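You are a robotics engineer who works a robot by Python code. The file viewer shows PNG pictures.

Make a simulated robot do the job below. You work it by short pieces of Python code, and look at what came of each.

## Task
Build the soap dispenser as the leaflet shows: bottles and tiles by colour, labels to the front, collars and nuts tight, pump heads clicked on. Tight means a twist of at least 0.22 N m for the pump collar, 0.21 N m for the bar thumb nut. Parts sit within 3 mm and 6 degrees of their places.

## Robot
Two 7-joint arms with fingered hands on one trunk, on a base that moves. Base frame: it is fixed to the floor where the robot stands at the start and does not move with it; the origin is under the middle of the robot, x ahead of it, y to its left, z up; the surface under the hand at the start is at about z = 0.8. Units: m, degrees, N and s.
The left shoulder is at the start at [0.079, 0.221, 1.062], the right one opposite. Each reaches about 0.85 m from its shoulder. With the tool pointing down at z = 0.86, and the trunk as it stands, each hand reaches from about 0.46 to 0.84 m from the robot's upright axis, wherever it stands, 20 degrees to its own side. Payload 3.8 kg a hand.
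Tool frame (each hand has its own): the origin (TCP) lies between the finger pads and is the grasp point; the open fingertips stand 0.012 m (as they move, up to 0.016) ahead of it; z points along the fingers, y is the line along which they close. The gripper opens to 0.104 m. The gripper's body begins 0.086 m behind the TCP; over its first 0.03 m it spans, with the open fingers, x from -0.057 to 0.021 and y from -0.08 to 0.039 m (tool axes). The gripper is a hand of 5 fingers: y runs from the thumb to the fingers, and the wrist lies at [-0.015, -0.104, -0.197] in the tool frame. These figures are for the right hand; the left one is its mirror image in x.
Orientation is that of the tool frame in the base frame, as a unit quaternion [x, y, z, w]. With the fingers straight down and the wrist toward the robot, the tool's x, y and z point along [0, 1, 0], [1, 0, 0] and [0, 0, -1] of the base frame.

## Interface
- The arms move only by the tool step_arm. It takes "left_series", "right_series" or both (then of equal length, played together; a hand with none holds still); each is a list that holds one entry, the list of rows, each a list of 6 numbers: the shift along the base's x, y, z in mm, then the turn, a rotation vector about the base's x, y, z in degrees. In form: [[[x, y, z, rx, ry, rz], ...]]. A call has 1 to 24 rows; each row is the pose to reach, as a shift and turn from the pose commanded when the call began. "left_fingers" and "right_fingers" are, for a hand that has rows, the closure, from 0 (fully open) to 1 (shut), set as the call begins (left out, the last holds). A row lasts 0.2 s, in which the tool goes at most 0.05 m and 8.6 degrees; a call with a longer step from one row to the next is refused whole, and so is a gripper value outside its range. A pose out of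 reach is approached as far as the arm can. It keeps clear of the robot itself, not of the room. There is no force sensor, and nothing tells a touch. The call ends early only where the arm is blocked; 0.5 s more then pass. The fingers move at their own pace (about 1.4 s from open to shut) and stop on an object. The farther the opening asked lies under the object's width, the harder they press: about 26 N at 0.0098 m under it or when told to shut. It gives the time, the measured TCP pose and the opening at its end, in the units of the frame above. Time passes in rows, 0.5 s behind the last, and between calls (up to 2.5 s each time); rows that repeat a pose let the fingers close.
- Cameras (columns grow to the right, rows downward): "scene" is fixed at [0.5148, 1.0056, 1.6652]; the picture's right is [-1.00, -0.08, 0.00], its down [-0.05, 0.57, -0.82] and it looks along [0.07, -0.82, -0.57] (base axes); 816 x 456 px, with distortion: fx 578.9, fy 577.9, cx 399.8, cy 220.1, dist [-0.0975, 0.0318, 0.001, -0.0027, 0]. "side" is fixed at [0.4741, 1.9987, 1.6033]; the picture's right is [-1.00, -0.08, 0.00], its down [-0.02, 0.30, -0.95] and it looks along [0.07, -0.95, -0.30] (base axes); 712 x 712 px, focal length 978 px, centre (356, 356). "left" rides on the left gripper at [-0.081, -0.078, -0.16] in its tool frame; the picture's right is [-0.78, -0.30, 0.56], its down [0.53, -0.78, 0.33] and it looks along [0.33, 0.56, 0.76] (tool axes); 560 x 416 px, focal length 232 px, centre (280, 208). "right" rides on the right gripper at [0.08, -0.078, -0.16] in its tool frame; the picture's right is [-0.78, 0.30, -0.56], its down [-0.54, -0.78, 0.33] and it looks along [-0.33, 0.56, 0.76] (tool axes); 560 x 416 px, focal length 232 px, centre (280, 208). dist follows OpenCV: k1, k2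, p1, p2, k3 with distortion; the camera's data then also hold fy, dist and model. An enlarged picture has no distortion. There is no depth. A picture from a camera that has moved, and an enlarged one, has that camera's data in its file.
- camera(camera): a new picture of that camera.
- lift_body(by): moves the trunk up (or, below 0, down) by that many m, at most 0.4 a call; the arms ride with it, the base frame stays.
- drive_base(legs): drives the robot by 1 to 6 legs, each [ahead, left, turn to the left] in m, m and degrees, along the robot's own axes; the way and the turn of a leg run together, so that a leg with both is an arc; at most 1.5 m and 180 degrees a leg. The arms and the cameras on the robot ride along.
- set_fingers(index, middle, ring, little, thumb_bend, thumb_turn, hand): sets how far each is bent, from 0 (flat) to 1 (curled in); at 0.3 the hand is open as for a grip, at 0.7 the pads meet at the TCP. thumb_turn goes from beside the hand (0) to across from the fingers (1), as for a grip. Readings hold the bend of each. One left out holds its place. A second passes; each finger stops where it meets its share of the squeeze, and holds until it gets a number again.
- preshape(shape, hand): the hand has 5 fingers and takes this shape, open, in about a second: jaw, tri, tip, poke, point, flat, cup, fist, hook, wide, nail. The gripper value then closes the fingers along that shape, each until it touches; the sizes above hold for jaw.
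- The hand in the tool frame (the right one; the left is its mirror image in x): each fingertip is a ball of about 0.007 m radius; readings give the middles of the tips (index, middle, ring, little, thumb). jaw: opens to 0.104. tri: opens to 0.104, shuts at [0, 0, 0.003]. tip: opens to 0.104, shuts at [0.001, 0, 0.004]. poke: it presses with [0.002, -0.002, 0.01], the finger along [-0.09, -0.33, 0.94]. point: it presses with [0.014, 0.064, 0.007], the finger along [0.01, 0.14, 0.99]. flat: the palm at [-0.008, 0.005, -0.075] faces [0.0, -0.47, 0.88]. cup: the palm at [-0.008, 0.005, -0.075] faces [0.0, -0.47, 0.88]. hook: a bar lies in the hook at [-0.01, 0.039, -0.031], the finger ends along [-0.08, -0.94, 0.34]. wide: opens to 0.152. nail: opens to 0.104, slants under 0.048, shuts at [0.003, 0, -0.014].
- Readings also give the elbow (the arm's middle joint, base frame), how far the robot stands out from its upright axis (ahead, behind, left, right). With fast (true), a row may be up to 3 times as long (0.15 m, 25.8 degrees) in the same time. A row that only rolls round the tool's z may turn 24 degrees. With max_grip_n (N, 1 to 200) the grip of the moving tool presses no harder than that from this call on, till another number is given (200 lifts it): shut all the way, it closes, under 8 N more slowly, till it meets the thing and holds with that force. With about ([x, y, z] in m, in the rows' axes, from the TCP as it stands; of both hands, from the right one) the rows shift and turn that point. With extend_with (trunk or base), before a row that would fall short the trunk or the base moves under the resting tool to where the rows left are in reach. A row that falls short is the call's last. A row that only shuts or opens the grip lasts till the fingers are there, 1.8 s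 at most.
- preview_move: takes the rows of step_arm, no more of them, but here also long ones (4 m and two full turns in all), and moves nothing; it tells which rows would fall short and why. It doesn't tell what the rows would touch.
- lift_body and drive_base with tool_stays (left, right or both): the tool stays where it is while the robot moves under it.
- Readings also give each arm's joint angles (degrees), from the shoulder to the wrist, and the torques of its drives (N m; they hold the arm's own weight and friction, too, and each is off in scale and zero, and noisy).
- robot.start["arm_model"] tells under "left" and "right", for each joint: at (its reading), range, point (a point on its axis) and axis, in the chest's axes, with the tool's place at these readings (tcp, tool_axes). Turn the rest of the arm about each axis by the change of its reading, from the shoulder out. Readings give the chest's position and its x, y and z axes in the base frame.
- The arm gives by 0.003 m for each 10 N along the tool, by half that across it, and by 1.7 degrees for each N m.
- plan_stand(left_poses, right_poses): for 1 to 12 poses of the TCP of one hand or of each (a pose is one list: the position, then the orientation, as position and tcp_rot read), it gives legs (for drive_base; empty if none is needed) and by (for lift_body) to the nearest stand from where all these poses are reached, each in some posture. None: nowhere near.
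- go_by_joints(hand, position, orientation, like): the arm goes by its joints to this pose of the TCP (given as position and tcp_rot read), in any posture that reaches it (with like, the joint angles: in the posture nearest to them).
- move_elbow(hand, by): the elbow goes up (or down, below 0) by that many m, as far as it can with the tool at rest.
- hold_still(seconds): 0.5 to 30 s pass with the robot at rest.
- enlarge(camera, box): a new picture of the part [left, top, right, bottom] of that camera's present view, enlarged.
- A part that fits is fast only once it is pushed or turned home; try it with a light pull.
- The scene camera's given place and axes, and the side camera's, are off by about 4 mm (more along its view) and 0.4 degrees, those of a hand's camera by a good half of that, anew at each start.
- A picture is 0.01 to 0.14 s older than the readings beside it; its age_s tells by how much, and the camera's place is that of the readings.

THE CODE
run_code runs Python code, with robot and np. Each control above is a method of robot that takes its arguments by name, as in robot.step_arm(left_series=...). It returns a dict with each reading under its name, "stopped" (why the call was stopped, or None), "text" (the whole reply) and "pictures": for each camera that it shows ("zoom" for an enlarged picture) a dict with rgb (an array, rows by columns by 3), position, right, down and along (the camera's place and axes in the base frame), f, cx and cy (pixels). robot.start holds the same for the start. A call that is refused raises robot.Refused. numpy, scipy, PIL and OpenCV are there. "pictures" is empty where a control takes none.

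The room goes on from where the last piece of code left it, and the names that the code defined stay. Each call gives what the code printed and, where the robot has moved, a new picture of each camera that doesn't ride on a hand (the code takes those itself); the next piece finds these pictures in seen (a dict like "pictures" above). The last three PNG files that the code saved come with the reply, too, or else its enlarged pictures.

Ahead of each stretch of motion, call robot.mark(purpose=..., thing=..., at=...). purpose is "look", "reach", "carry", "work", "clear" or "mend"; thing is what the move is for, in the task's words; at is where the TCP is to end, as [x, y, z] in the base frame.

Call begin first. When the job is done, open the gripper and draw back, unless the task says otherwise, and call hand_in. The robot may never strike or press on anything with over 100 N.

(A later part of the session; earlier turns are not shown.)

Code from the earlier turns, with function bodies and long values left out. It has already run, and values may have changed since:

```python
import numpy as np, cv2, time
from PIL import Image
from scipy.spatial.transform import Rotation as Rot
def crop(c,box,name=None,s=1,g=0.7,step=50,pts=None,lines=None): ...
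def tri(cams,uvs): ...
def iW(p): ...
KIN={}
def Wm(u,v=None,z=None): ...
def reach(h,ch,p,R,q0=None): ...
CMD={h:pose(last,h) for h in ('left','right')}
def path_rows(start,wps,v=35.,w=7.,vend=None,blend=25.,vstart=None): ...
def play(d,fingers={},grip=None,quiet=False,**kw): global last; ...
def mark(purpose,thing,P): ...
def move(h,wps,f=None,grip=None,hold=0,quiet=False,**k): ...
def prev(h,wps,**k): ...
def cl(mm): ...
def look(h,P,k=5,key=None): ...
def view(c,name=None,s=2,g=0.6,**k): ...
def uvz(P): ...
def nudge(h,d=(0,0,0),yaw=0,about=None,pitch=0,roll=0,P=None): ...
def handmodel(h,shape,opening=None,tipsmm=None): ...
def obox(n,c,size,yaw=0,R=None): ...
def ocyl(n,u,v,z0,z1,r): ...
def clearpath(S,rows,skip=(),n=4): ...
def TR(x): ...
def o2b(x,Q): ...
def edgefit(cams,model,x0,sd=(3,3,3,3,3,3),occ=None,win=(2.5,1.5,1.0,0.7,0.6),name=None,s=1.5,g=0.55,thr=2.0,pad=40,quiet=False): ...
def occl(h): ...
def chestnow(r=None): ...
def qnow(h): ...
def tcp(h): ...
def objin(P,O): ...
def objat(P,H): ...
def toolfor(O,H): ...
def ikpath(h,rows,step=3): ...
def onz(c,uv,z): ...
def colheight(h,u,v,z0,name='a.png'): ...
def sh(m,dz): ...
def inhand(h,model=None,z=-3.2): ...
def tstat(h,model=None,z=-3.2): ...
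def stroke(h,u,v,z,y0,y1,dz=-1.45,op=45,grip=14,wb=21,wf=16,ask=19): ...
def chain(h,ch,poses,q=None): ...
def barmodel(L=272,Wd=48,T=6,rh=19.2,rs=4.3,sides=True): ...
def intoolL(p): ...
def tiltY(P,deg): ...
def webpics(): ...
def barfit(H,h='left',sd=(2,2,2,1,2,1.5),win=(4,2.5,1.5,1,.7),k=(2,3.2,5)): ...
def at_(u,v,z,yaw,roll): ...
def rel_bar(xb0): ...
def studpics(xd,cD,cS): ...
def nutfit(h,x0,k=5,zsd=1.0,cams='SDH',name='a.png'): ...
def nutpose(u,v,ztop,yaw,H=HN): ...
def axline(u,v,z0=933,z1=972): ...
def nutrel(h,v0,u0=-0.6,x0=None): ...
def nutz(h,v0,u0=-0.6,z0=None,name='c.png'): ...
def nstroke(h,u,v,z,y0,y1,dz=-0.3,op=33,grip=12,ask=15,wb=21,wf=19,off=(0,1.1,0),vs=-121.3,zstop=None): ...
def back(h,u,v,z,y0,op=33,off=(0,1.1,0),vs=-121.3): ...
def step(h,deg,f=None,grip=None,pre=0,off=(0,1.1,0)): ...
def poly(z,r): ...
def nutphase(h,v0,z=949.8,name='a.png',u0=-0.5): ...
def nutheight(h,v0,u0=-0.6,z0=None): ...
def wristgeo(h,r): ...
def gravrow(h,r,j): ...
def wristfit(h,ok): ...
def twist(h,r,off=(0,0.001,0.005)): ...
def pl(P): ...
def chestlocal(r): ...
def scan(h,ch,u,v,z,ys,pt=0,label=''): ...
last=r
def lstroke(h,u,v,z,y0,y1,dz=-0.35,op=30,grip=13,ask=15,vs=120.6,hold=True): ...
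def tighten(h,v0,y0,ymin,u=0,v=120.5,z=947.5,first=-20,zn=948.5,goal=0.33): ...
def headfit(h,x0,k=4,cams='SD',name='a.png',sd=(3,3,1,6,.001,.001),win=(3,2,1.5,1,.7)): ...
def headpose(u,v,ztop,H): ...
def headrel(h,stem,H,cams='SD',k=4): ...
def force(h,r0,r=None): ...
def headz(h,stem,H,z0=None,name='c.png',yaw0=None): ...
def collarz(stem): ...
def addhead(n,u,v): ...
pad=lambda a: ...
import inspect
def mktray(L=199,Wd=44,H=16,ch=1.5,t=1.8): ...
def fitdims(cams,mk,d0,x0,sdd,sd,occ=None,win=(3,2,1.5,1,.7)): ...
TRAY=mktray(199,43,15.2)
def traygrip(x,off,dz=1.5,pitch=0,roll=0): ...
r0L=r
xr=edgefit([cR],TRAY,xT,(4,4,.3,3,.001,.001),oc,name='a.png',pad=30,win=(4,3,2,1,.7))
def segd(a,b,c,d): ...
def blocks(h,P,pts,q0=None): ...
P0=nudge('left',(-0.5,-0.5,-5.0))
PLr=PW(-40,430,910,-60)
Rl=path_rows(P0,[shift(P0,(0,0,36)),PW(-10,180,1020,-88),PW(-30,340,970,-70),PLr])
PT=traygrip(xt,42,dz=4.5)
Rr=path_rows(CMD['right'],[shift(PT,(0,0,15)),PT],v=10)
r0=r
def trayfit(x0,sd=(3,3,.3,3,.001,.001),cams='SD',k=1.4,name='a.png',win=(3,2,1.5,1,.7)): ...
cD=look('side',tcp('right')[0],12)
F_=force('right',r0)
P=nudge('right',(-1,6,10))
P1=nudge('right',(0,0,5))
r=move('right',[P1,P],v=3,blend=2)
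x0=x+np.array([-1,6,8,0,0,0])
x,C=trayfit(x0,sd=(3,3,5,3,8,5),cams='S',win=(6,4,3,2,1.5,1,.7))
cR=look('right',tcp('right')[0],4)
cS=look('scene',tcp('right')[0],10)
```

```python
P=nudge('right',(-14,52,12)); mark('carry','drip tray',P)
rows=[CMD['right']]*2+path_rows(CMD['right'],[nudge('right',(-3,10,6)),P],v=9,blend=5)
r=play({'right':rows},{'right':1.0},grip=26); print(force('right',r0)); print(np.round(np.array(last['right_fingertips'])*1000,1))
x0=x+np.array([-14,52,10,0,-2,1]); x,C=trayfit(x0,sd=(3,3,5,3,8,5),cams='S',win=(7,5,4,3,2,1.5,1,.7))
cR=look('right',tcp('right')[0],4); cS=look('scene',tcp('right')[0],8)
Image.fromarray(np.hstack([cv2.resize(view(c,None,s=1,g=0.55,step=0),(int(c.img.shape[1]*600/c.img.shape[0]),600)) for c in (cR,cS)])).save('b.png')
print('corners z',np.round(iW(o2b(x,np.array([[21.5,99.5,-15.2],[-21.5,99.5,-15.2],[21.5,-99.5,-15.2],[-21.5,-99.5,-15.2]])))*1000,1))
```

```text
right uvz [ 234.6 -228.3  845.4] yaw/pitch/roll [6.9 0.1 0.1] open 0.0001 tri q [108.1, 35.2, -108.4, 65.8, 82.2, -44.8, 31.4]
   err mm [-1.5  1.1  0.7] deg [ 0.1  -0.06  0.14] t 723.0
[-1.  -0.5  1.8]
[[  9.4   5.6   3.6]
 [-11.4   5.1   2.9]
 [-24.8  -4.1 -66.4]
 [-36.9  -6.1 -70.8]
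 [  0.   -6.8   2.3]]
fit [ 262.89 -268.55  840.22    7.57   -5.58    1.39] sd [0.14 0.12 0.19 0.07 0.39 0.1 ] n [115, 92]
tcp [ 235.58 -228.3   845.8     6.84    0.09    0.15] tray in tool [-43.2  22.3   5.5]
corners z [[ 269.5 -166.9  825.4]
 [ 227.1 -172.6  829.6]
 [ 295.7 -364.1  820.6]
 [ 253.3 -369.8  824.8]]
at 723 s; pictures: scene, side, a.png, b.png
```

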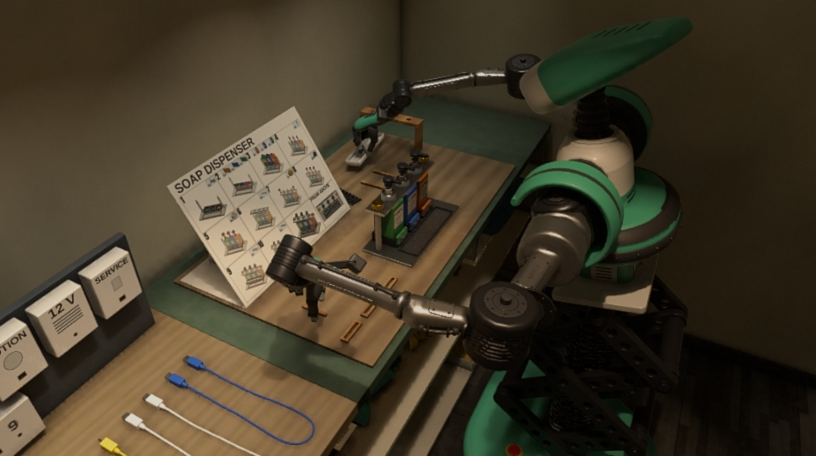

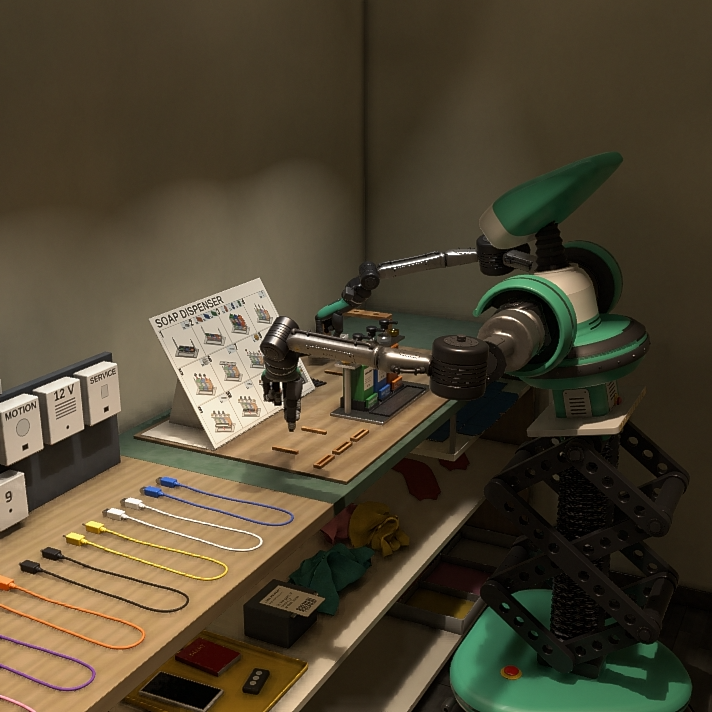

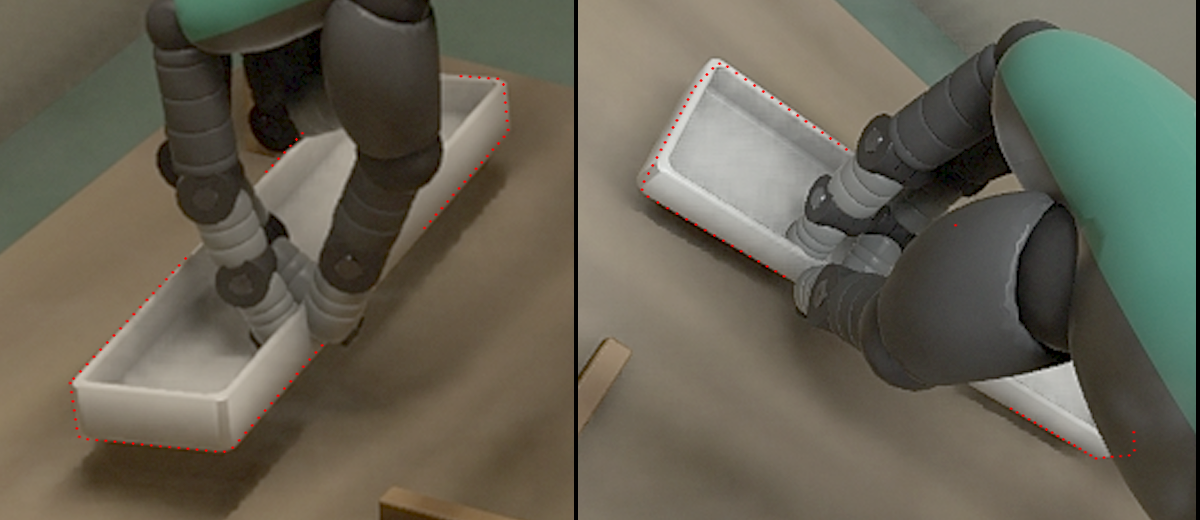

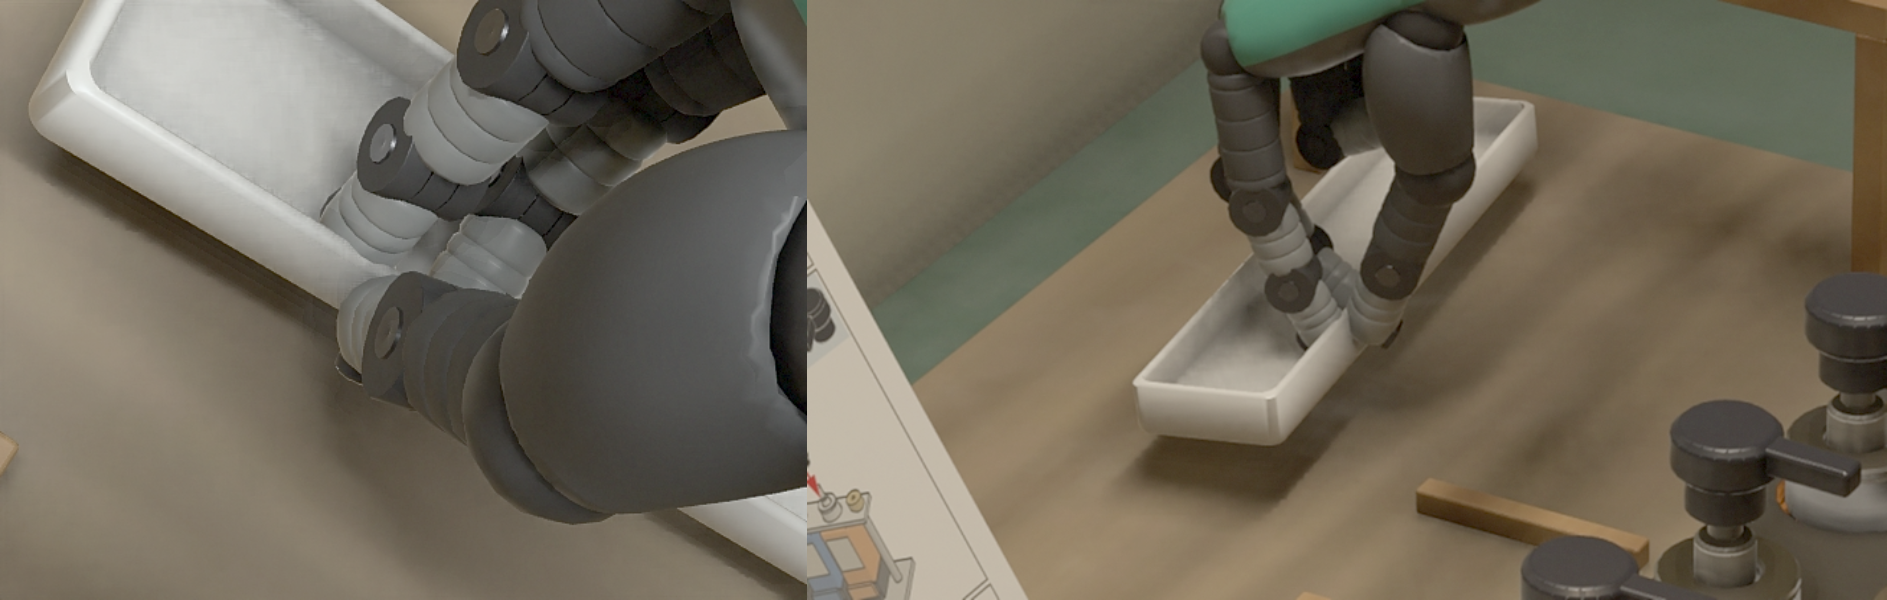

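```python
cS=look('scene',Wm(-65,0,820),5); cD=look('side',Wm(-65,0,820),6)
def rect(u,v,a,b,z,yaw=0): 
    R_=Rot.from_euler('z',yaw,degrees=True); return np.array([Wm(*(np.array([u,v,z])+R_.apply([sx*a/2,sy*b/2,0]))) for sx,sy in [(-1,-1),(1,-1),(1,1),(-1,1),(-1,-1)]])
view(cS,'a.png',s=2.3,g=0.45,lines=[rect(-70.6,0,47.5,204,818.5)])
view(cD,'b.png',s=2.3,g=0.45,lines=[rect(-70.6,0,47.5,204,818.5)])
```

```text
at 723 s; pictures: a.png, b.png
```

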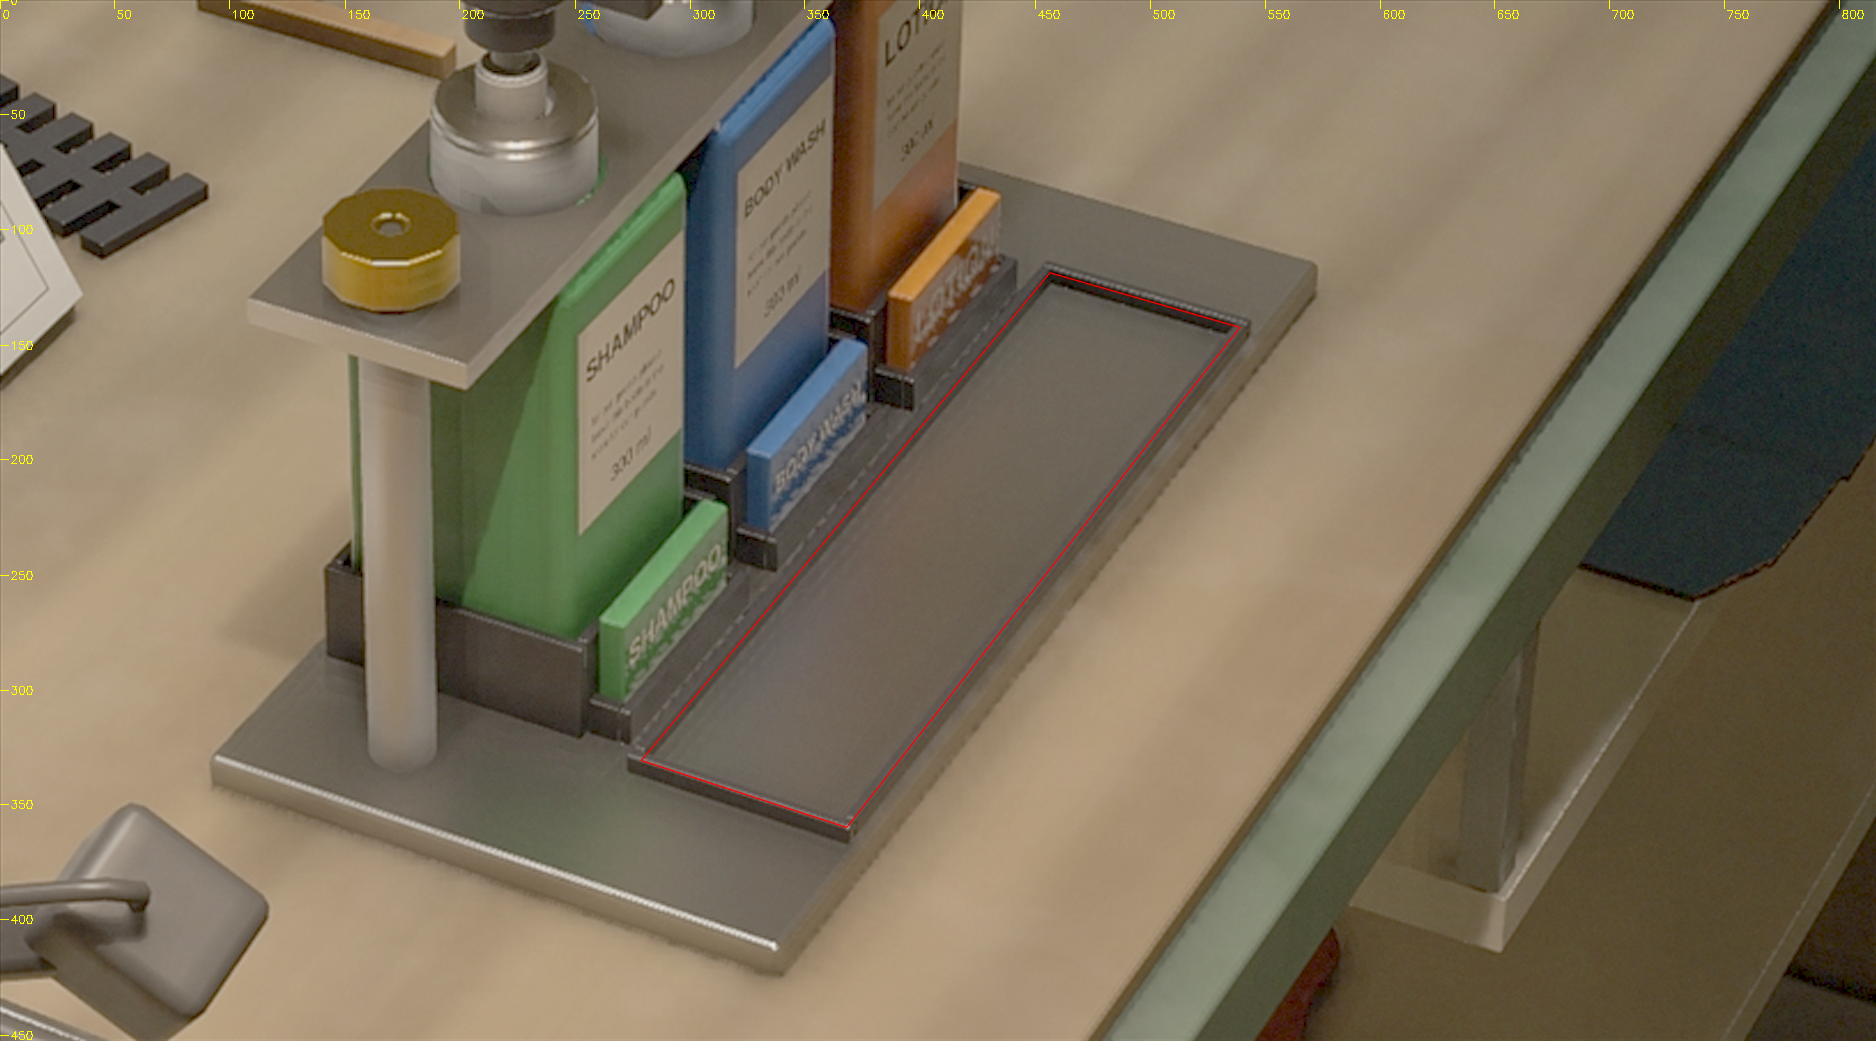

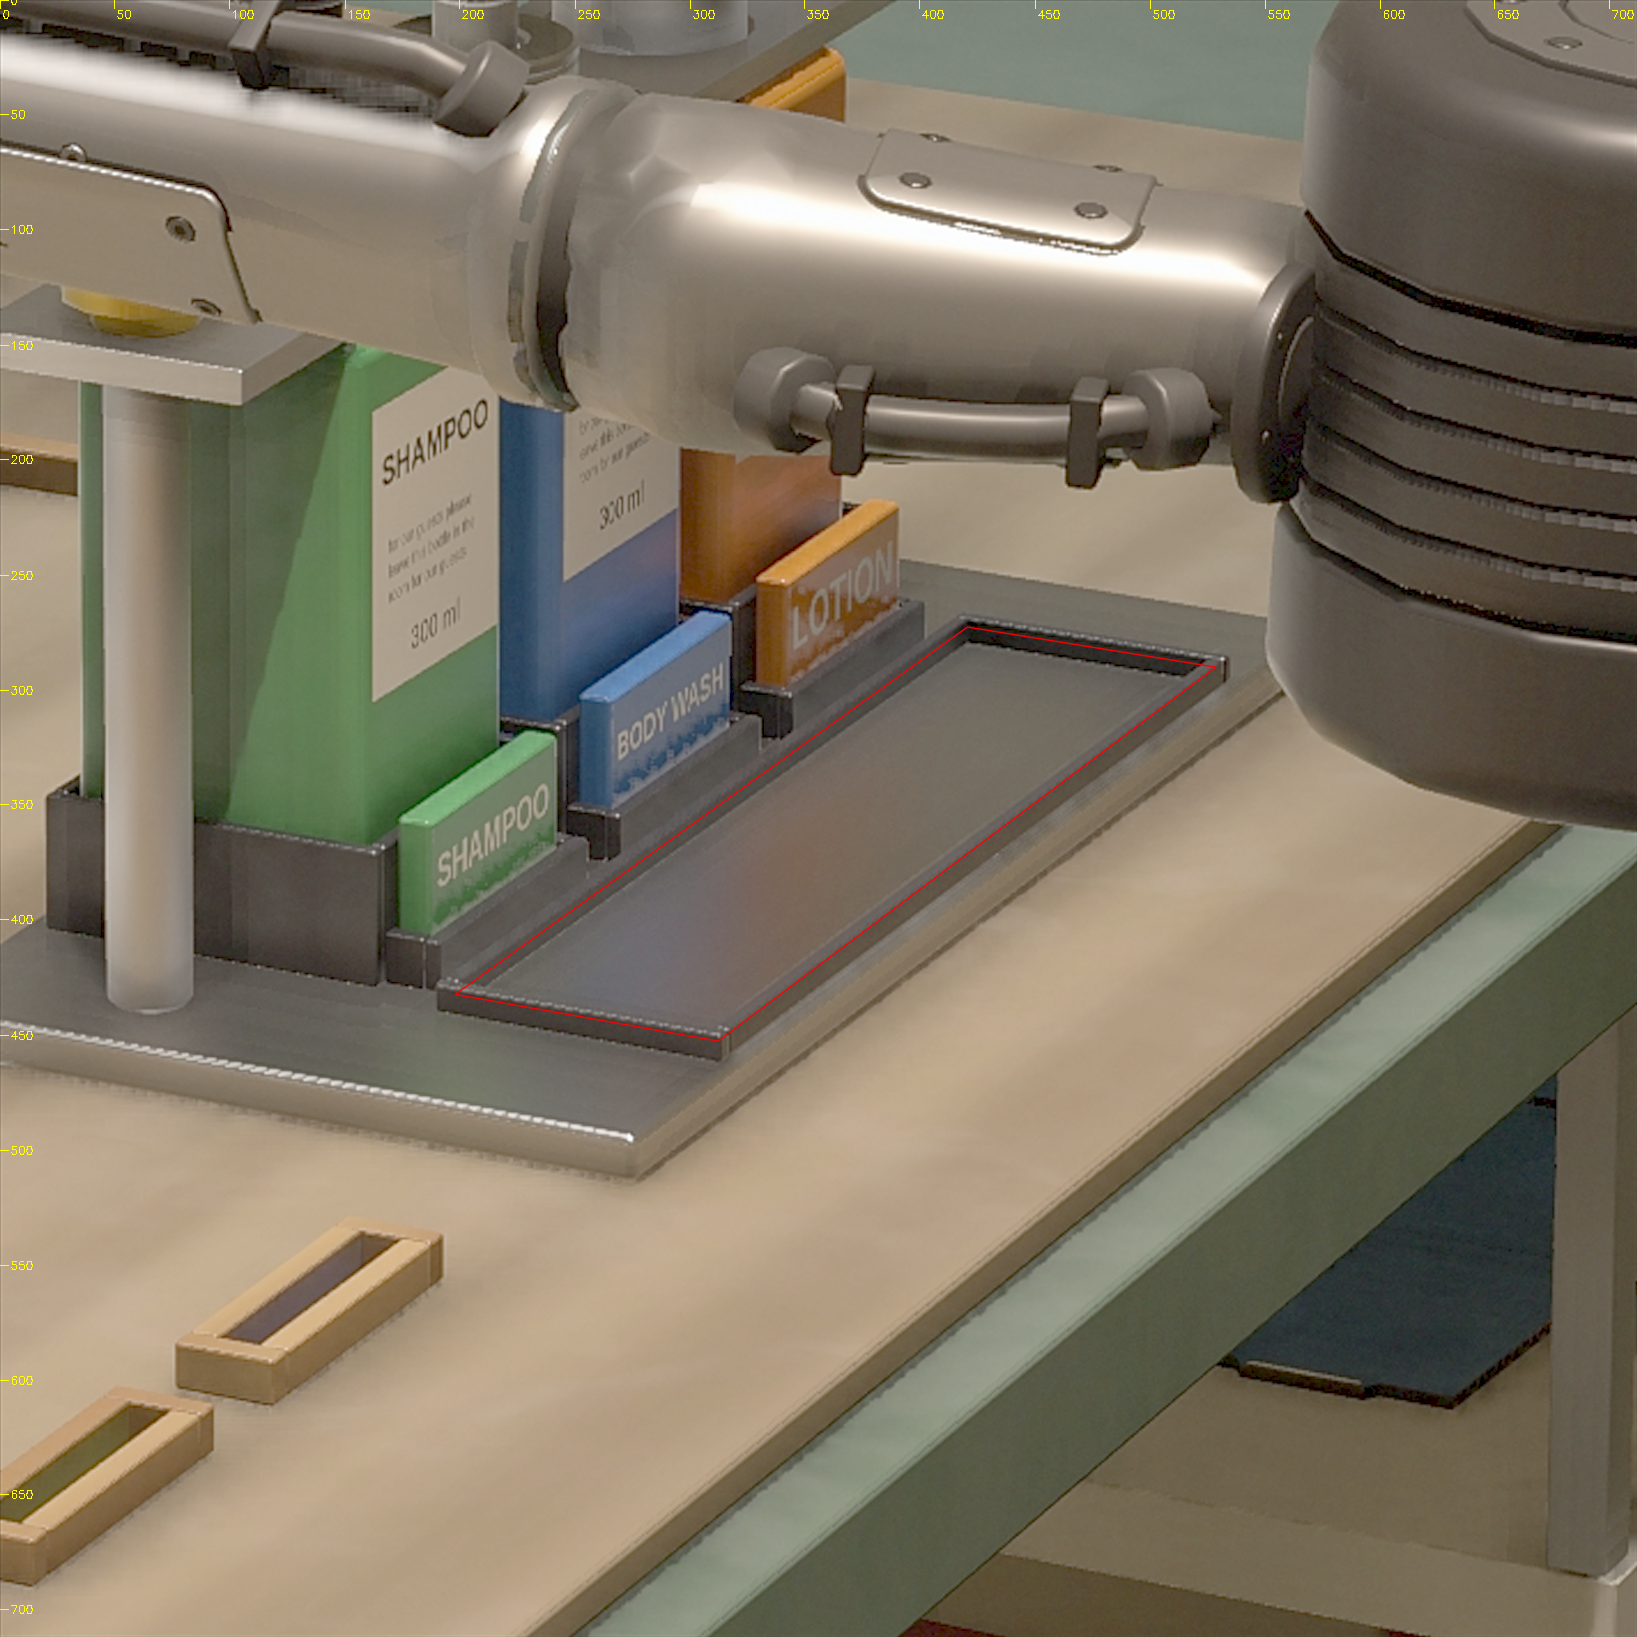

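```python
ims=[]
for cam,k in (('scene',10),('side',12)):
    row=[]
    for v in (100,-100):
        c=look(cam,Wm(-70,v,817),k); p=c.proj(Wm(-70.6,v,818)[None])[0]; kk=c.f/np.linalg.norm(Wm(-70,v,818)-c.pos)/1000
        im=crop(c,[p[0]-34*kk,p[1]-16*kk,p[0]+34*kk,p[1]+18*kk],s=950/(68*kk),g=0.4,step=None,lines=[rect(-70.6,0,47.5,204,818.5)])
        im=cv2.resize(im,(950,475)).astype(float); im=np.clip((im-60)*2.0,0,255).astype(np.uint8); row.append(im)
    ims.append(np.hstack(row))
Image.fromarray(np.vstack(ims)).save('a.png')
```

```text
at 723 s; pictures: a.png
```

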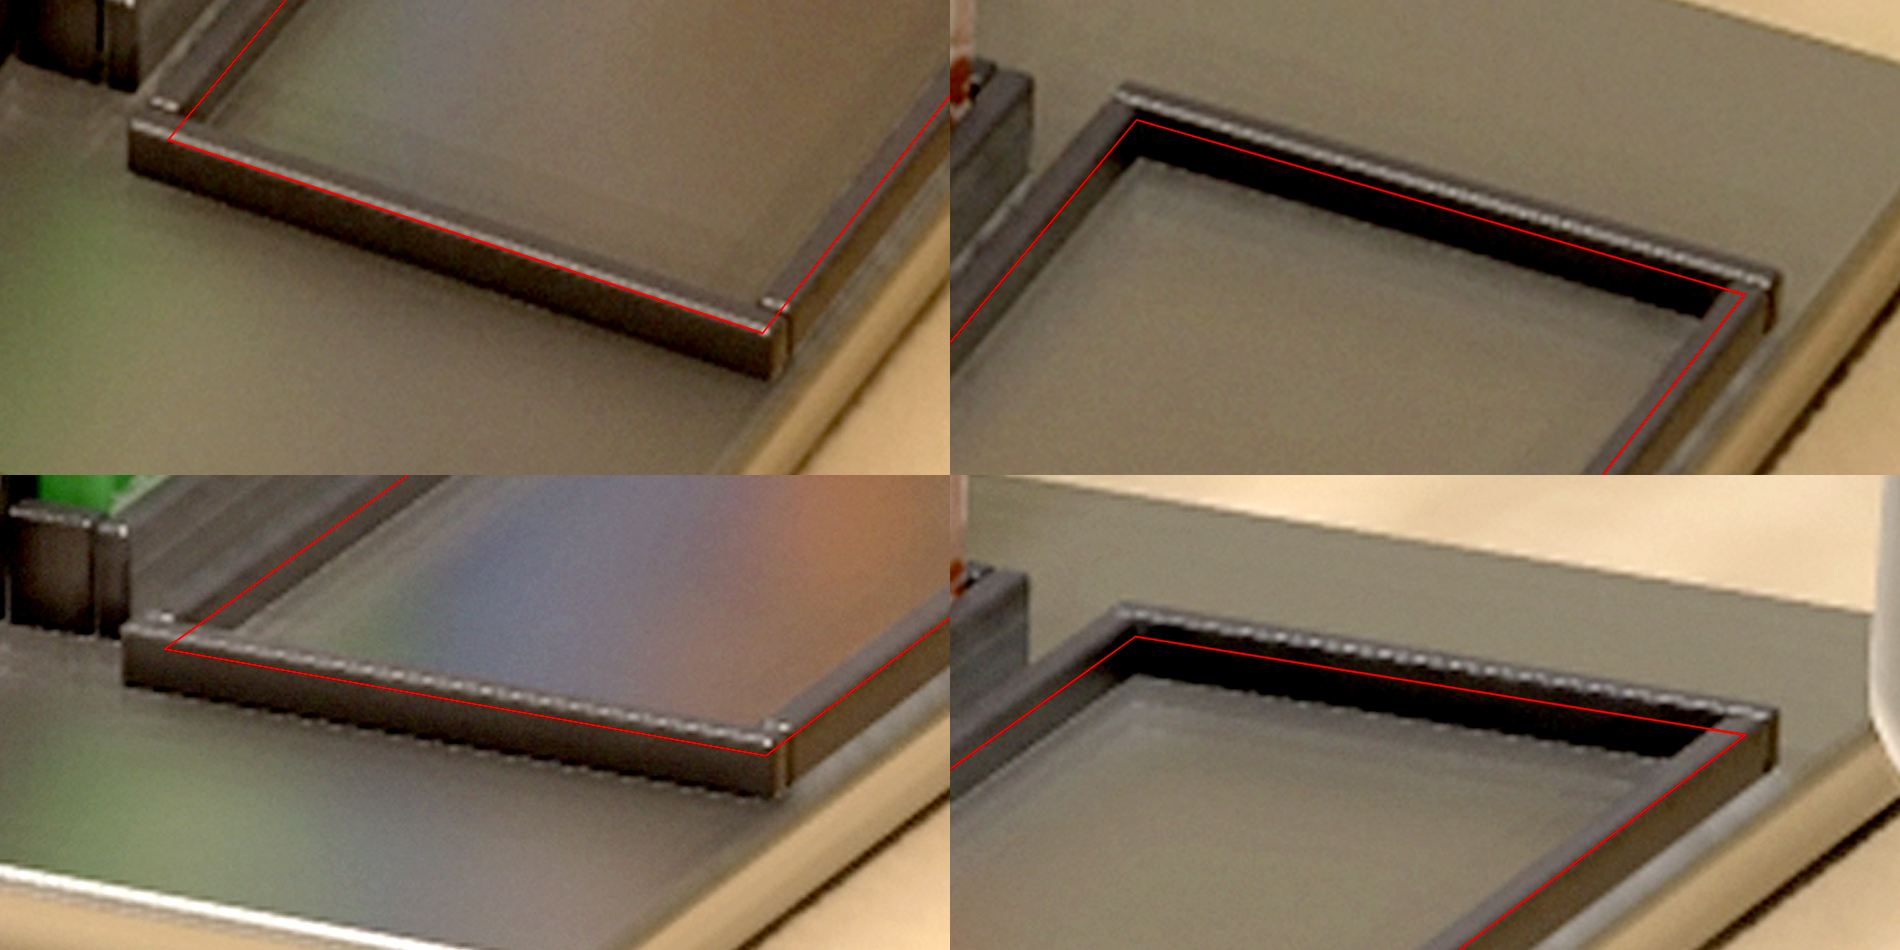

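```python
CC={}
for cam,k in (('scene',10),('side',12)):
    for v in (100,-100):
        c=look(cam,Wm(-70,v,817),k); p=c.proj(Wm(-70.6,v,818)[None])[0]; kk=c.f/np.linalg.norm(Wm(-70,v,818)-c.pos)/1000
        CC[cam,v]=(c,np.array([p[0]-34*kk,p[1]-16*kk]),950/(68*kk))
def px(cam,v,xy):
    c,o,s=CC[cam,v]; xy=np.array(xy,float)-[950*(v<0),475*(cam=='side')]; return o+xy/s
for n,v,a,b in [('outer top far +v',100,(128,120),(123,631)),('outer top near +v',100,(775,331),(777,743)),('outer bot far +v',100,(129,168),(124,684)),('outer bot near +v',100,(773,381),(777,797)),
                ('outer top far -v',-100,(1124,81),(1122,602)),('outer top near -v',-100,(1783,272),(1779,708)),('inner bot far -v',-100,(1139,158),(1136,673)),('inner top near -v',-100,(1735,282),(1728,716)),('inner top far -v',-100,(1139,108),(1136,620))]:
    cs=[CC['scene',v][0],CC['side',v][0]]; uv=[px('scene',v,a),px('side',v,b)]; z=814.7 if 'bot' in n else 819.2
    print(n,np.round(iW(tri(cs,uv))*1000,1),np.round(onz(cs[0],uv[0],z),1),np.round(onz(cs[1],uv[1],z),1))
```

```text
outer top far +v [-44.  102.7 819.5] [-43.4 101.5 818.5] [-42.7 100.2 818.5]
outer top near +v [-96.  103.4 820.1] [-95.2 101.5 818.5] [-94.2  99.5 818.5]
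outer bot far +v [-44.4 103.4 815.8] [-43.4 101.4 814. ] [-42.2  99.2 814. ]
outer bot near +v [-96.5 104.3 816.4] [-95.2 101.6 814. ] [-93.8  98.5 814. ]
outer top far -v [ -45.4 -103.3  820.3] [ -44.3 -105.9  818.5] [ -43.2 -108.2  818.5]
outer top near -v [ -96.9 -102.7  820.6] [ -95.9 -105.6  818.5] [ -94.5 -108.2  818.5]
inner bot far -v [ -48.  -100.3  816.3] [ -46.8 -103.5  814. ] [ -45.2 -106.3  814. ]
inner top near -v [ -94.1 -100.3  820.3] [ -93.3 -102.9  818.5] [ -91.9 -105.   818.5]
inner top far -v [ -47.5 -101.1  820. ] [ -46.7 -103.2  818.5] [ -45.7 -105.1  818.5]
at 723 s; pictures: 2042_zoom.png, 2043_zoom.png, 2044_zoom.png
```

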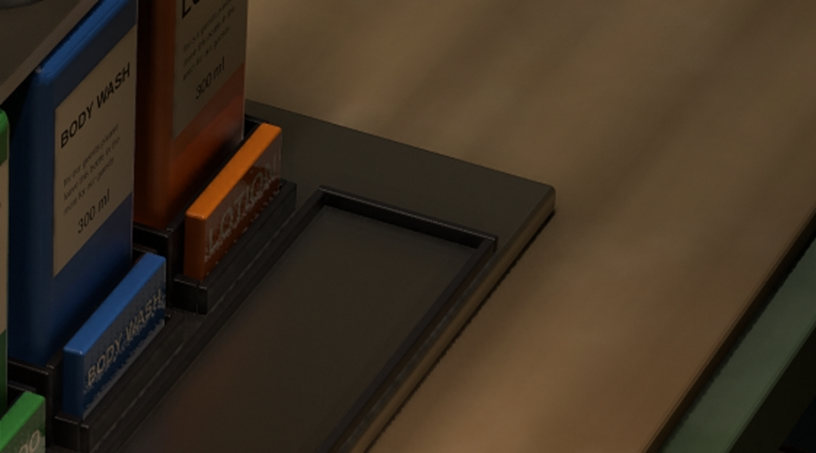

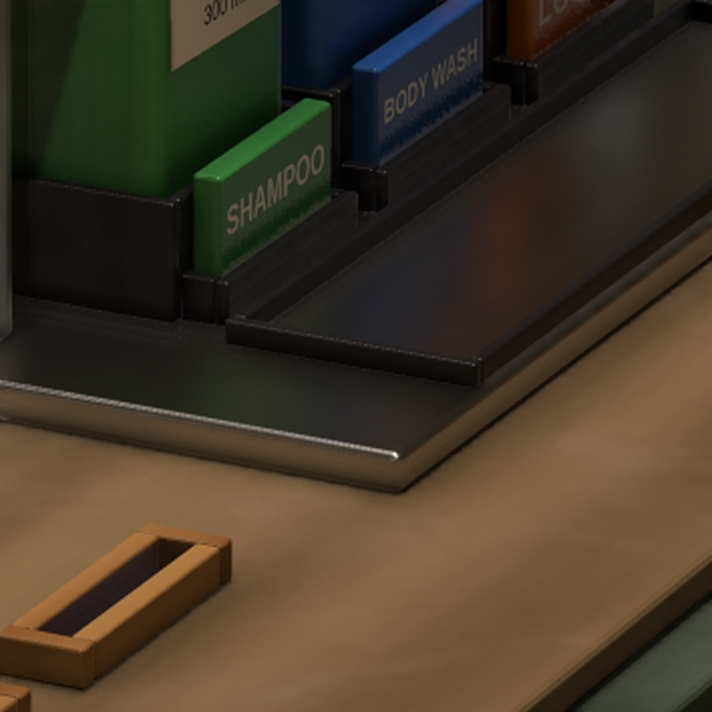

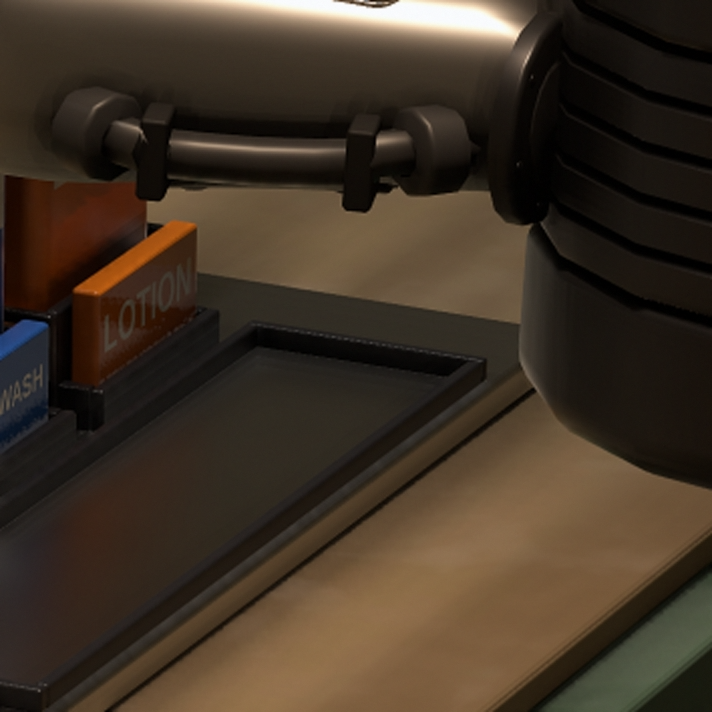

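```python
SEAT=np.array([-70.6,0.2,831.2,-0.3,0,0])
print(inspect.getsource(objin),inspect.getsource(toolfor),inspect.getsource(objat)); 
xh=x.copy(); HT=objin(tcp('right'),TR(xh)); 
def traypose(u,v,z,yaw=0,H=None): return toolfor(TR(np.array([u,v,z,yaw,0,0])),H or HT)
g=np.array([(a,b,c) for a in (-17.5,17.5) for b in np.linspace(-95.5,95.5,15) for c in (-4,-11.2)])
STR=np.c_[HT[0]+HT[1].apply(g),np.full(len(g),4.5)]
obox('strip3',(158,-125,811.5),(66,9,8)); obox('strip4',(158,-195,811.5),(66,9,8))
wps=[traypose(225,-232,856,4),traypose(130,-232,860,0),traypose(50,-268,860,0),traypose(-50,-268,860,0),traypose(-92,-200,860,0),traypose(-84,-60,858,0),traypose(-71.5,0.2,849,-0.3)]
Rr=path_rows(CMD['right'],wps,v=28,blend=45)
print(len(Rr),uvz(wps[-1]))
skip=('head','nutR','nutL')
ocyl('nR',0,-120,933,948.5,15.5); ocyl('nL',0,120,933,948.5,15.5)
print(clearpath(STR,Rr,skip,6)); print(clearpath(handmodel('right','tri',2),Rr,skip,5)); ikpath('right',Rr,2)
print([np.round(objat(p,HT)[0]).tolist() for p in Rr])
```

```text
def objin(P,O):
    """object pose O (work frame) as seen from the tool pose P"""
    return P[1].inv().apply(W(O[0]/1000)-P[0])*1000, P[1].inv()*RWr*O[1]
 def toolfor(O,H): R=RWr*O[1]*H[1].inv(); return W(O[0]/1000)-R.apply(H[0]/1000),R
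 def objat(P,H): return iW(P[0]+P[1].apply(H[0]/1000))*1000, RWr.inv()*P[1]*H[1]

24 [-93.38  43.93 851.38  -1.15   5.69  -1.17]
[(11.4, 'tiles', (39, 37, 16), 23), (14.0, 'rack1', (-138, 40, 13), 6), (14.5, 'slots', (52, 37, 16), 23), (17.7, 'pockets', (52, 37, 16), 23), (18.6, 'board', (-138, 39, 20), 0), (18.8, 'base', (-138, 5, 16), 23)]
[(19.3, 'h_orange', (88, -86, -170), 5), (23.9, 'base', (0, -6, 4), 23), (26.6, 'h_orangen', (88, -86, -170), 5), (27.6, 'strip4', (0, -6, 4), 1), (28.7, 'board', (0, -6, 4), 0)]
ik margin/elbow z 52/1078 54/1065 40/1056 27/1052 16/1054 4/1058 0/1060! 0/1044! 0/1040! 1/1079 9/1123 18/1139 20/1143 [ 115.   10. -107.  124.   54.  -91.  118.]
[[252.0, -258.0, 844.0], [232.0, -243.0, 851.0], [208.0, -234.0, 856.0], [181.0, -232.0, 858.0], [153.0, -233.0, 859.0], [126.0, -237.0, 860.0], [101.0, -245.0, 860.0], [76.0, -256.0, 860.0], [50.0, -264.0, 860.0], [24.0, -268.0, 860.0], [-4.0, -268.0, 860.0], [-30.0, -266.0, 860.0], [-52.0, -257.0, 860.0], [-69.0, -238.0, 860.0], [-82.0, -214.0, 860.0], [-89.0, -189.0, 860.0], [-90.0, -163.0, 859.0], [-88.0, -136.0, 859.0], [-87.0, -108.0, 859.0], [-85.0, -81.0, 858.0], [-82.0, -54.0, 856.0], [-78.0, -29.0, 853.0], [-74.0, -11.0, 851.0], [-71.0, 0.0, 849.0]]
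at 723 s; pictures: none, as the robot has not moved
```

```python
for Y in (30,50,70):
    wps=[traypose(225,-232,856,8),traypose(130,-225,862,Y*0.6),traypose(30,-245,864,Y),traypose(-55,-215,864,Y*0.85),traypose(-95,-130,864,Y*0.45),traypose(-88,-45,860,Y*0.08),traypose(-71.5,0.2,849,-0.3)]
    Rr=path_rows(CMD['right'],wps,v=28,w=6,blend=45)
    print(Y,len(Rr)); print(clearpath(STR,Rr,skip,4)); print(clearpath(handmodel('right','tri',2),Rr,skip,3)); ikpath('right',Rr,2)
```

```text
30 23
[(11.4, 'tiles', (39, 37, 16), 22), (14.5, 'slots', (52, 37, 16), 22), (15.7, 'postR', (52, 38, 9), 9), (17.7, 'pockets', (52, 37, 16), 22)]
[(23.9, 'base', (0, -6, 4), 22), (27.3, 'strip4', (0, -6, 4), 1), (28.7, 'board', (0, -6, 4), 0)]
ik margin/elbow z 52/1077 54/1063 40/1054 28/1052 17/1058 7/1068 0/1070! 0/1044! 0/1020! 2/1063 13/1118 20/1136 20/1143 [ 115.   10. -107.  124.   54.  -91.  118.]
50 24
[(11.4, 'tiles', (39, 37, 16), 23), (14.5, 'slots', (52, 37, 16), 23), (17.7, 'pockets', (52, 37, 16), 23), (18.5, 'board', (-138, 39, 20), 0)]
[(23.9, 'base', (0, -6, 4), 23), (27.4, 'strip4', (0, -6, 4), 1), (28.7, 'board', (0, -6, 4), 0)]
ik margin/elbow z 52/1077 54/1063 42/1054 32/1053 24/1060 15/1073 3/1084 0/1076! 0/1031! 0/1015! 7/1073 17/1120 20/1137 [ 114.   10. -106.  124.   54.  -92.  118.]
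70 28
[(11.4, 'tiles', (39, 37, 16), 27), (14.5, 'slots', (52, 37, 16), 27), (17.7, 'pockets', (52, 37, 16), 27), (18.6, 'board', (-138, 39, 20), 0)]
[(23.9, 'base', (0, -6, 4), 27), (27.5, 'strip4', (0, -6, 4), 1), (28.8, 'board', (0, -6, 4), 0)]
ik margin/elbow z 52/1077 56/1062 47/1052 41/1048 36/1048 32/1052 27/1063 13/1083 0/1091 0/1067! 0/1016! 0/999! 6/1057 17/1112 20/1135 [ 113.   11. -106.  124.   53.  -93.  117.]
at 723 s; pictures: none, as the robot has not moved
```

```python
ch=chestnow(); print(KIN['right'].keys()); print(np.round(np.degrees(KIN['right']['lo'])) if 'lo' in KIN['right'] else KIN['right'])
q,e,m,J=reach('right',ch,*tcp('right'),qnow('right')); print(np.round(iW(J)*1000))
qs=np.radians([115,10,-107,124,54,-91,118])
for yaw in (-30,-15,0,30,60):
    for z in (860,920):
        out=[]
        for u,v in [(30,-260),(-30,-255),(-70,-215),(-75,-160),(-75,-110),(-75,-60)]:
            P=traypose(u,v,z,yaw); q,e,m,J=reach('right',ch,P[0],P[1],qs); out.append('%.0f%s(%s)'%(m,'!' if e>2e-3 else '',' '.join('%d'%a for a in np.degrees(q)[[1,3,5]])))
        print(yaw,z,' '.join(out))
```

```text
dict_keys(['at', 'lo', 'hi', 'pt', 'ax', 'tcp', 'R'])
[ -66.  -23. -147.    2. -164. -115. -172.]
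[[-418. -173. 1086.]
 [-418. -242. 1086.]
 [-347. -294. 1083.]
 [-165. -391. 1074.]
 [ -60. -366. 1064.]
 [ 133. -256. 1043.]
 [ 166. -252.  999.]]
-30 860 21(51 122 -90) 9(54 134 -95) 5(45 139 -99) 10(29 133 -98) 17(18 126 -97) 18(7 118 -97)
-30 920 21(51 122 -93) 9(55 135 -98) 5(46 139 -100) 10(31 134 -98) 17(20 126 -97) 18(9 118 -96)
-15 860 15(60 128 -81) 3(64 141 -86) 0!(55 144 -94) 3(39 141 -95) 9(25 134 -95) 17(14 126 -94)
-15 920 15(60 129 -84) 3(65 141 -90) 0!(56 144 -95) 2(40 141 -95) 9(27 135 -94) 17(16 127 -94)
0 860 11(69 132 -68) 0!(75 144 -73) 0!(68 144 -82) 0!(50 144 -88) 2(35 141 -90) 9(23 134 -90)
0 920 11(69 133 -73) 0!(75 144 -77) 0!(69 144 -85) 0!(52 144 -89) 2(37 142 -90) 9(25 135 -90)
30 860 13(82 131 -44) 1(92 143 -46) 0!(92 144 -51) 0!(77 144 -59) 0!(60 144 -66) 0!(44 144 -71)
30 920 13(83 131 -52) 0(92 143 -54) 0!(92 144 -58) 0!(77 144 -63) 0!(61 144 -69) 0!(45 144 -72)
60 860 26(84 118 -45) 13(94 131 -46) 2(97 141 -44) 0!(87 144 -41) 0!(74 144 -41) 1(61 143 -43)
60 920 25(84 118 -53) 13(95 131 -54) 2(97 142 -53) 0!(87 144 -49) 0!(75 144 -48) 0(62 143 -49)
at 723 s; pictures: none, as the robot has not moved
```

```python
def traypose(u,v,z,yaw=0,pitch=0,H=None): return toolfor(TR(np.array([u,v,z,yaw,pitch,0])),H or HT)
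for Y,Pt in ((-10,-10),(-14,-12),(-18,-10)):
    wps=[traypose(225,-232,857,4,-6),traypose(130,-230,864,-2,-7),traypose(40,-255,866,Y*0.7,Pt*0.9),traypose(-50,-255,866,Y,Pt),traypose(-100,-190,866,Y,Pt),traypose(-90,-70,862,Y*0.4,Pt*0.5),traypose(-71.5,0.2,849,-0.3)]
    Rr=path_rows(CMD['right'],wps,v=28,w=6,blend=45)
    print(Y,Pt,len(Rr)); print(clearpath(STR,Rr,skip,5)); print(clearpath(handmodel('right','tri',2),Rr,skip,3)); ikpath('right',Rr,1)
    if Y==-14: prev('right',wps,v=28,w=6,blend=45); keep=wps
```

```text
-10 -10 23
[(11.4, 'tiles', (39, 37, 16), 22), (14.5, 'slots', (52, 37, 16), 22), (17.7, 'pockets', (52, 37, 16), 22), (18.3, 'board', (-138, 39, 20), 0), (18.8, 'base', (-138, 5, 16), 22)]
[(23.9, 'base', (0, -6, 4), 22), (29.9, 'board', (0, -6, 4), 0), (30.2, 'b_green', (-8, 31, -30), 22)]
ik margin/elbow z 52/1079 56/1067 50/1060 46/1056 43/1055 39/1056 33/1059 27/1063 21/1067 15/1070 10/1072 5/1074 2/1078 0/1085! 0/1098! 0/1115! 2/1131 5/1144 8/1154 12/1158 15/1155 18/1151 20/1147 20/1147 [ 116.   10. -107.  124.   55.  -91.  119.]
-14 -12 23
[(11.4, 'tiles', (39, 37, 16), 22), (14.5, 'slots', (52, 37, 16), 22), (17.7, 'pockets', (52, 37, 16), 22), (18.2, 'board', (-138, 39, 20), 0), (18.8, 'base', (-138, 5, 16), 22)]
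[(23.9, 'base', (0, -6, 4), 22), (29.9, 'bar', (12, 27, -70), 13), (29.9, 'board', (0, -6, 4), 0)]
ik margin/elbow z 52/1079 56/1067 50/1060 46/1056 43/1055 39/1056 33/1060 28/1066 23/1071 17/1075 12/1078 7/1081 4/1086 2/1096 1/1109 2/1125 4/1139 6/1150 9/1158 12/1160 16/1158 18/1152 20/1147 20/1147 [ 116.   10. -107.  124.   55.  -91.  119.]
every row is in reach
right fingertips at the last pose, as now bent (base frame): [[0.546, -0.089, 0.849], [0.538, -0.107, 0.85], [0.519, -0.112, 0.918], [0.512, -0.122, 0.923], [0.532, -0.092, 0.849]]
-18 -10 23
[(11.4, 'tiles', (39, 37, 16), 22), (14.5, 'slots', (52, 37, 16), 22), (17.7, 'pockets', (52, 37, 16), 22), (18.2, 'board', (-138, 39, 20), 0), (18.8, 'base', (-138, 5, 16), 22)]
[(23.9, 'base', (0, -6, 4), 22), (29.8, 'board', (0, -6, 4), 0), (30.0, 'bar', (12, 27, -70), 13)]
ik margin/elbow z 52/1079 56/1067 50/1060 46/1056 43/1055 39/1056 33/1060 28/1065 22/1070 17/1075 11/1079 7/1084 4/1090 2/1102 1/1118 2/1134 4/1147 7/1157 9/1163 13/1164 16/1159 19/1153 20/1147 20/1147 [ 116.   10. -107.  124.   55.  -91.  119.]
at 723 s; pictures: scene, side
```

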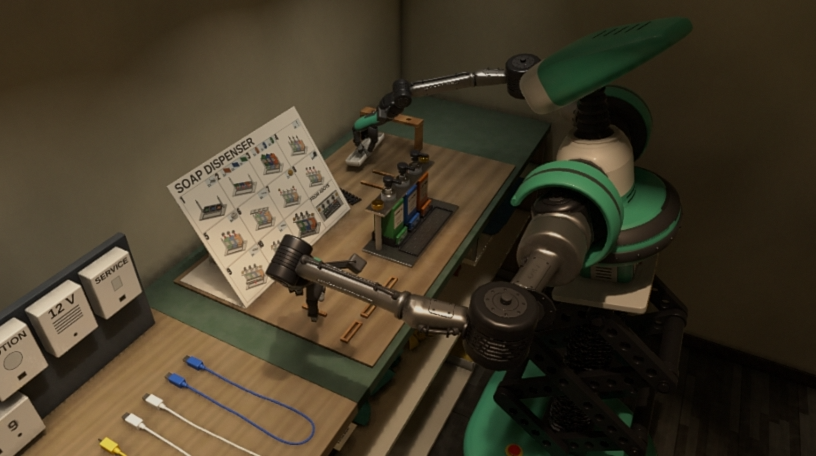

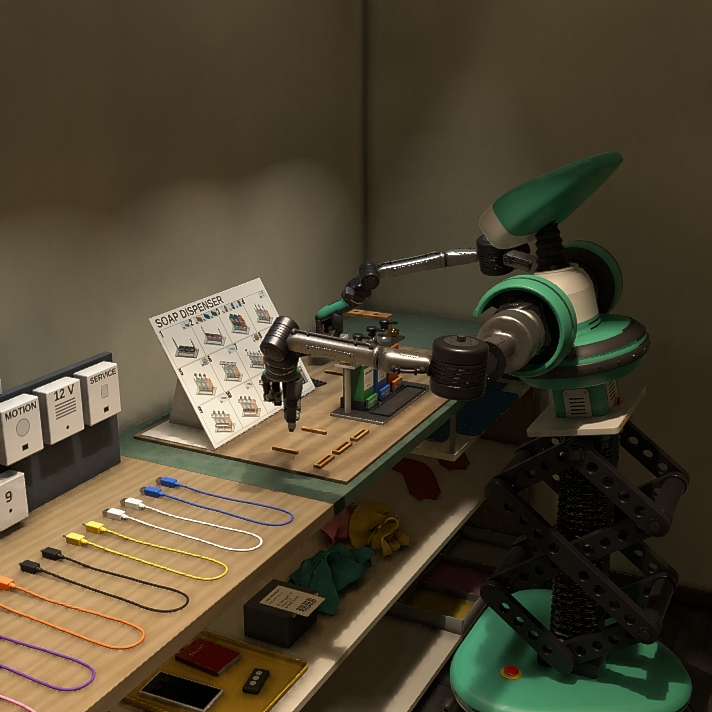

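```python
Y,Pt=-16,-14
wps=[traypose(225,-232,857,4,-6),traypose(130,-230,864,-2,-7),traypose(40,-255,866,Y*0.7,Pt*0.9),traypose(-48,-252,866,Y,Pt),traypose(-96,-190,866,Y,Pt),traypose(-90,-70,862,Y*0.4,Pt*0.5),traypose(-72.5,0.2,849,-0.3)]
Rr=path_rows(CMD['right'],wps,v=28,w=6,blend=45)
cp=clearpath(STR,Rr[:-3],skip,4); print(len(Rr),cp); ikpath('right',Rr,2)
assert cp[0][0]>12
mark('carry','drip tray',wps[-1])
r=play({'right':Rr}); r0=r; print(np.round(np.array(last['right_fingertips'])*1000,1))
def xof(O): 
    e=O[1].as_euler('ZXY',degrees=True); return np.r_[O[0],e[0],-e[2],e[1]]
x0=xof(objat(tcp('right'),HT)); print(np.round(x0,1))
x,C=trayfit(x0,sd=(3,3,3,3,6,3),cams='SD',win=(5,4,3,2,1.5,1,.7))
```

```text
23 [(12.6, 'tiles', (52, 37, 16), 14), (18.1, 'board', (-138, 39, 20), 0), (18.5, 'pockets', (52, 37, 16), 14), (18.7, 'b_orange', (52, 38, 9), 14)]
ik margin/elbow z 53/1079 53/1072 45/1067 35/1068 25/1075 14/1081 6/1089 3/1109 6/1135 10/1155 16/1156 20/1148 20/1147 [ 116.   10. -107.  124.   55.  -91.  119.]
right uvz [-94.5  43.1 852.4] yaw/pitch/roll [-1.   5.4 -1.3] open 0.0001 tri q [119.6, 9.1, -108.9, 124.4, 57.5, -88.3, 120.4]
   err mm [-0.2 -0.8  1. ] deg [-0.18  0.27  0.1 ] t 728.1
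[[  6.8   5.3   4.4]
 [ -9.    5.3   4.3]
 [-24.8  -4.1 -66.4]
 [-36.9  -6.1 -70.8]
 [ -1.2  -6.3   3.6]]
[-71.9  -0.6 849.7  -0.2  -0.2  -0.2]
fit [-74.97   1.5  850.98  -0.77  -1.29   0.27] sd [0.1  0.1  0.1  0.06 0.21 0.05] n [97, 167, 100]
tcp [-93.89  43.12 852.02  -1.04   5.46  -1.35] tray in tool [-41.2  19.4   3.9]
at 728 s; pictures: scene, side, a.png
```

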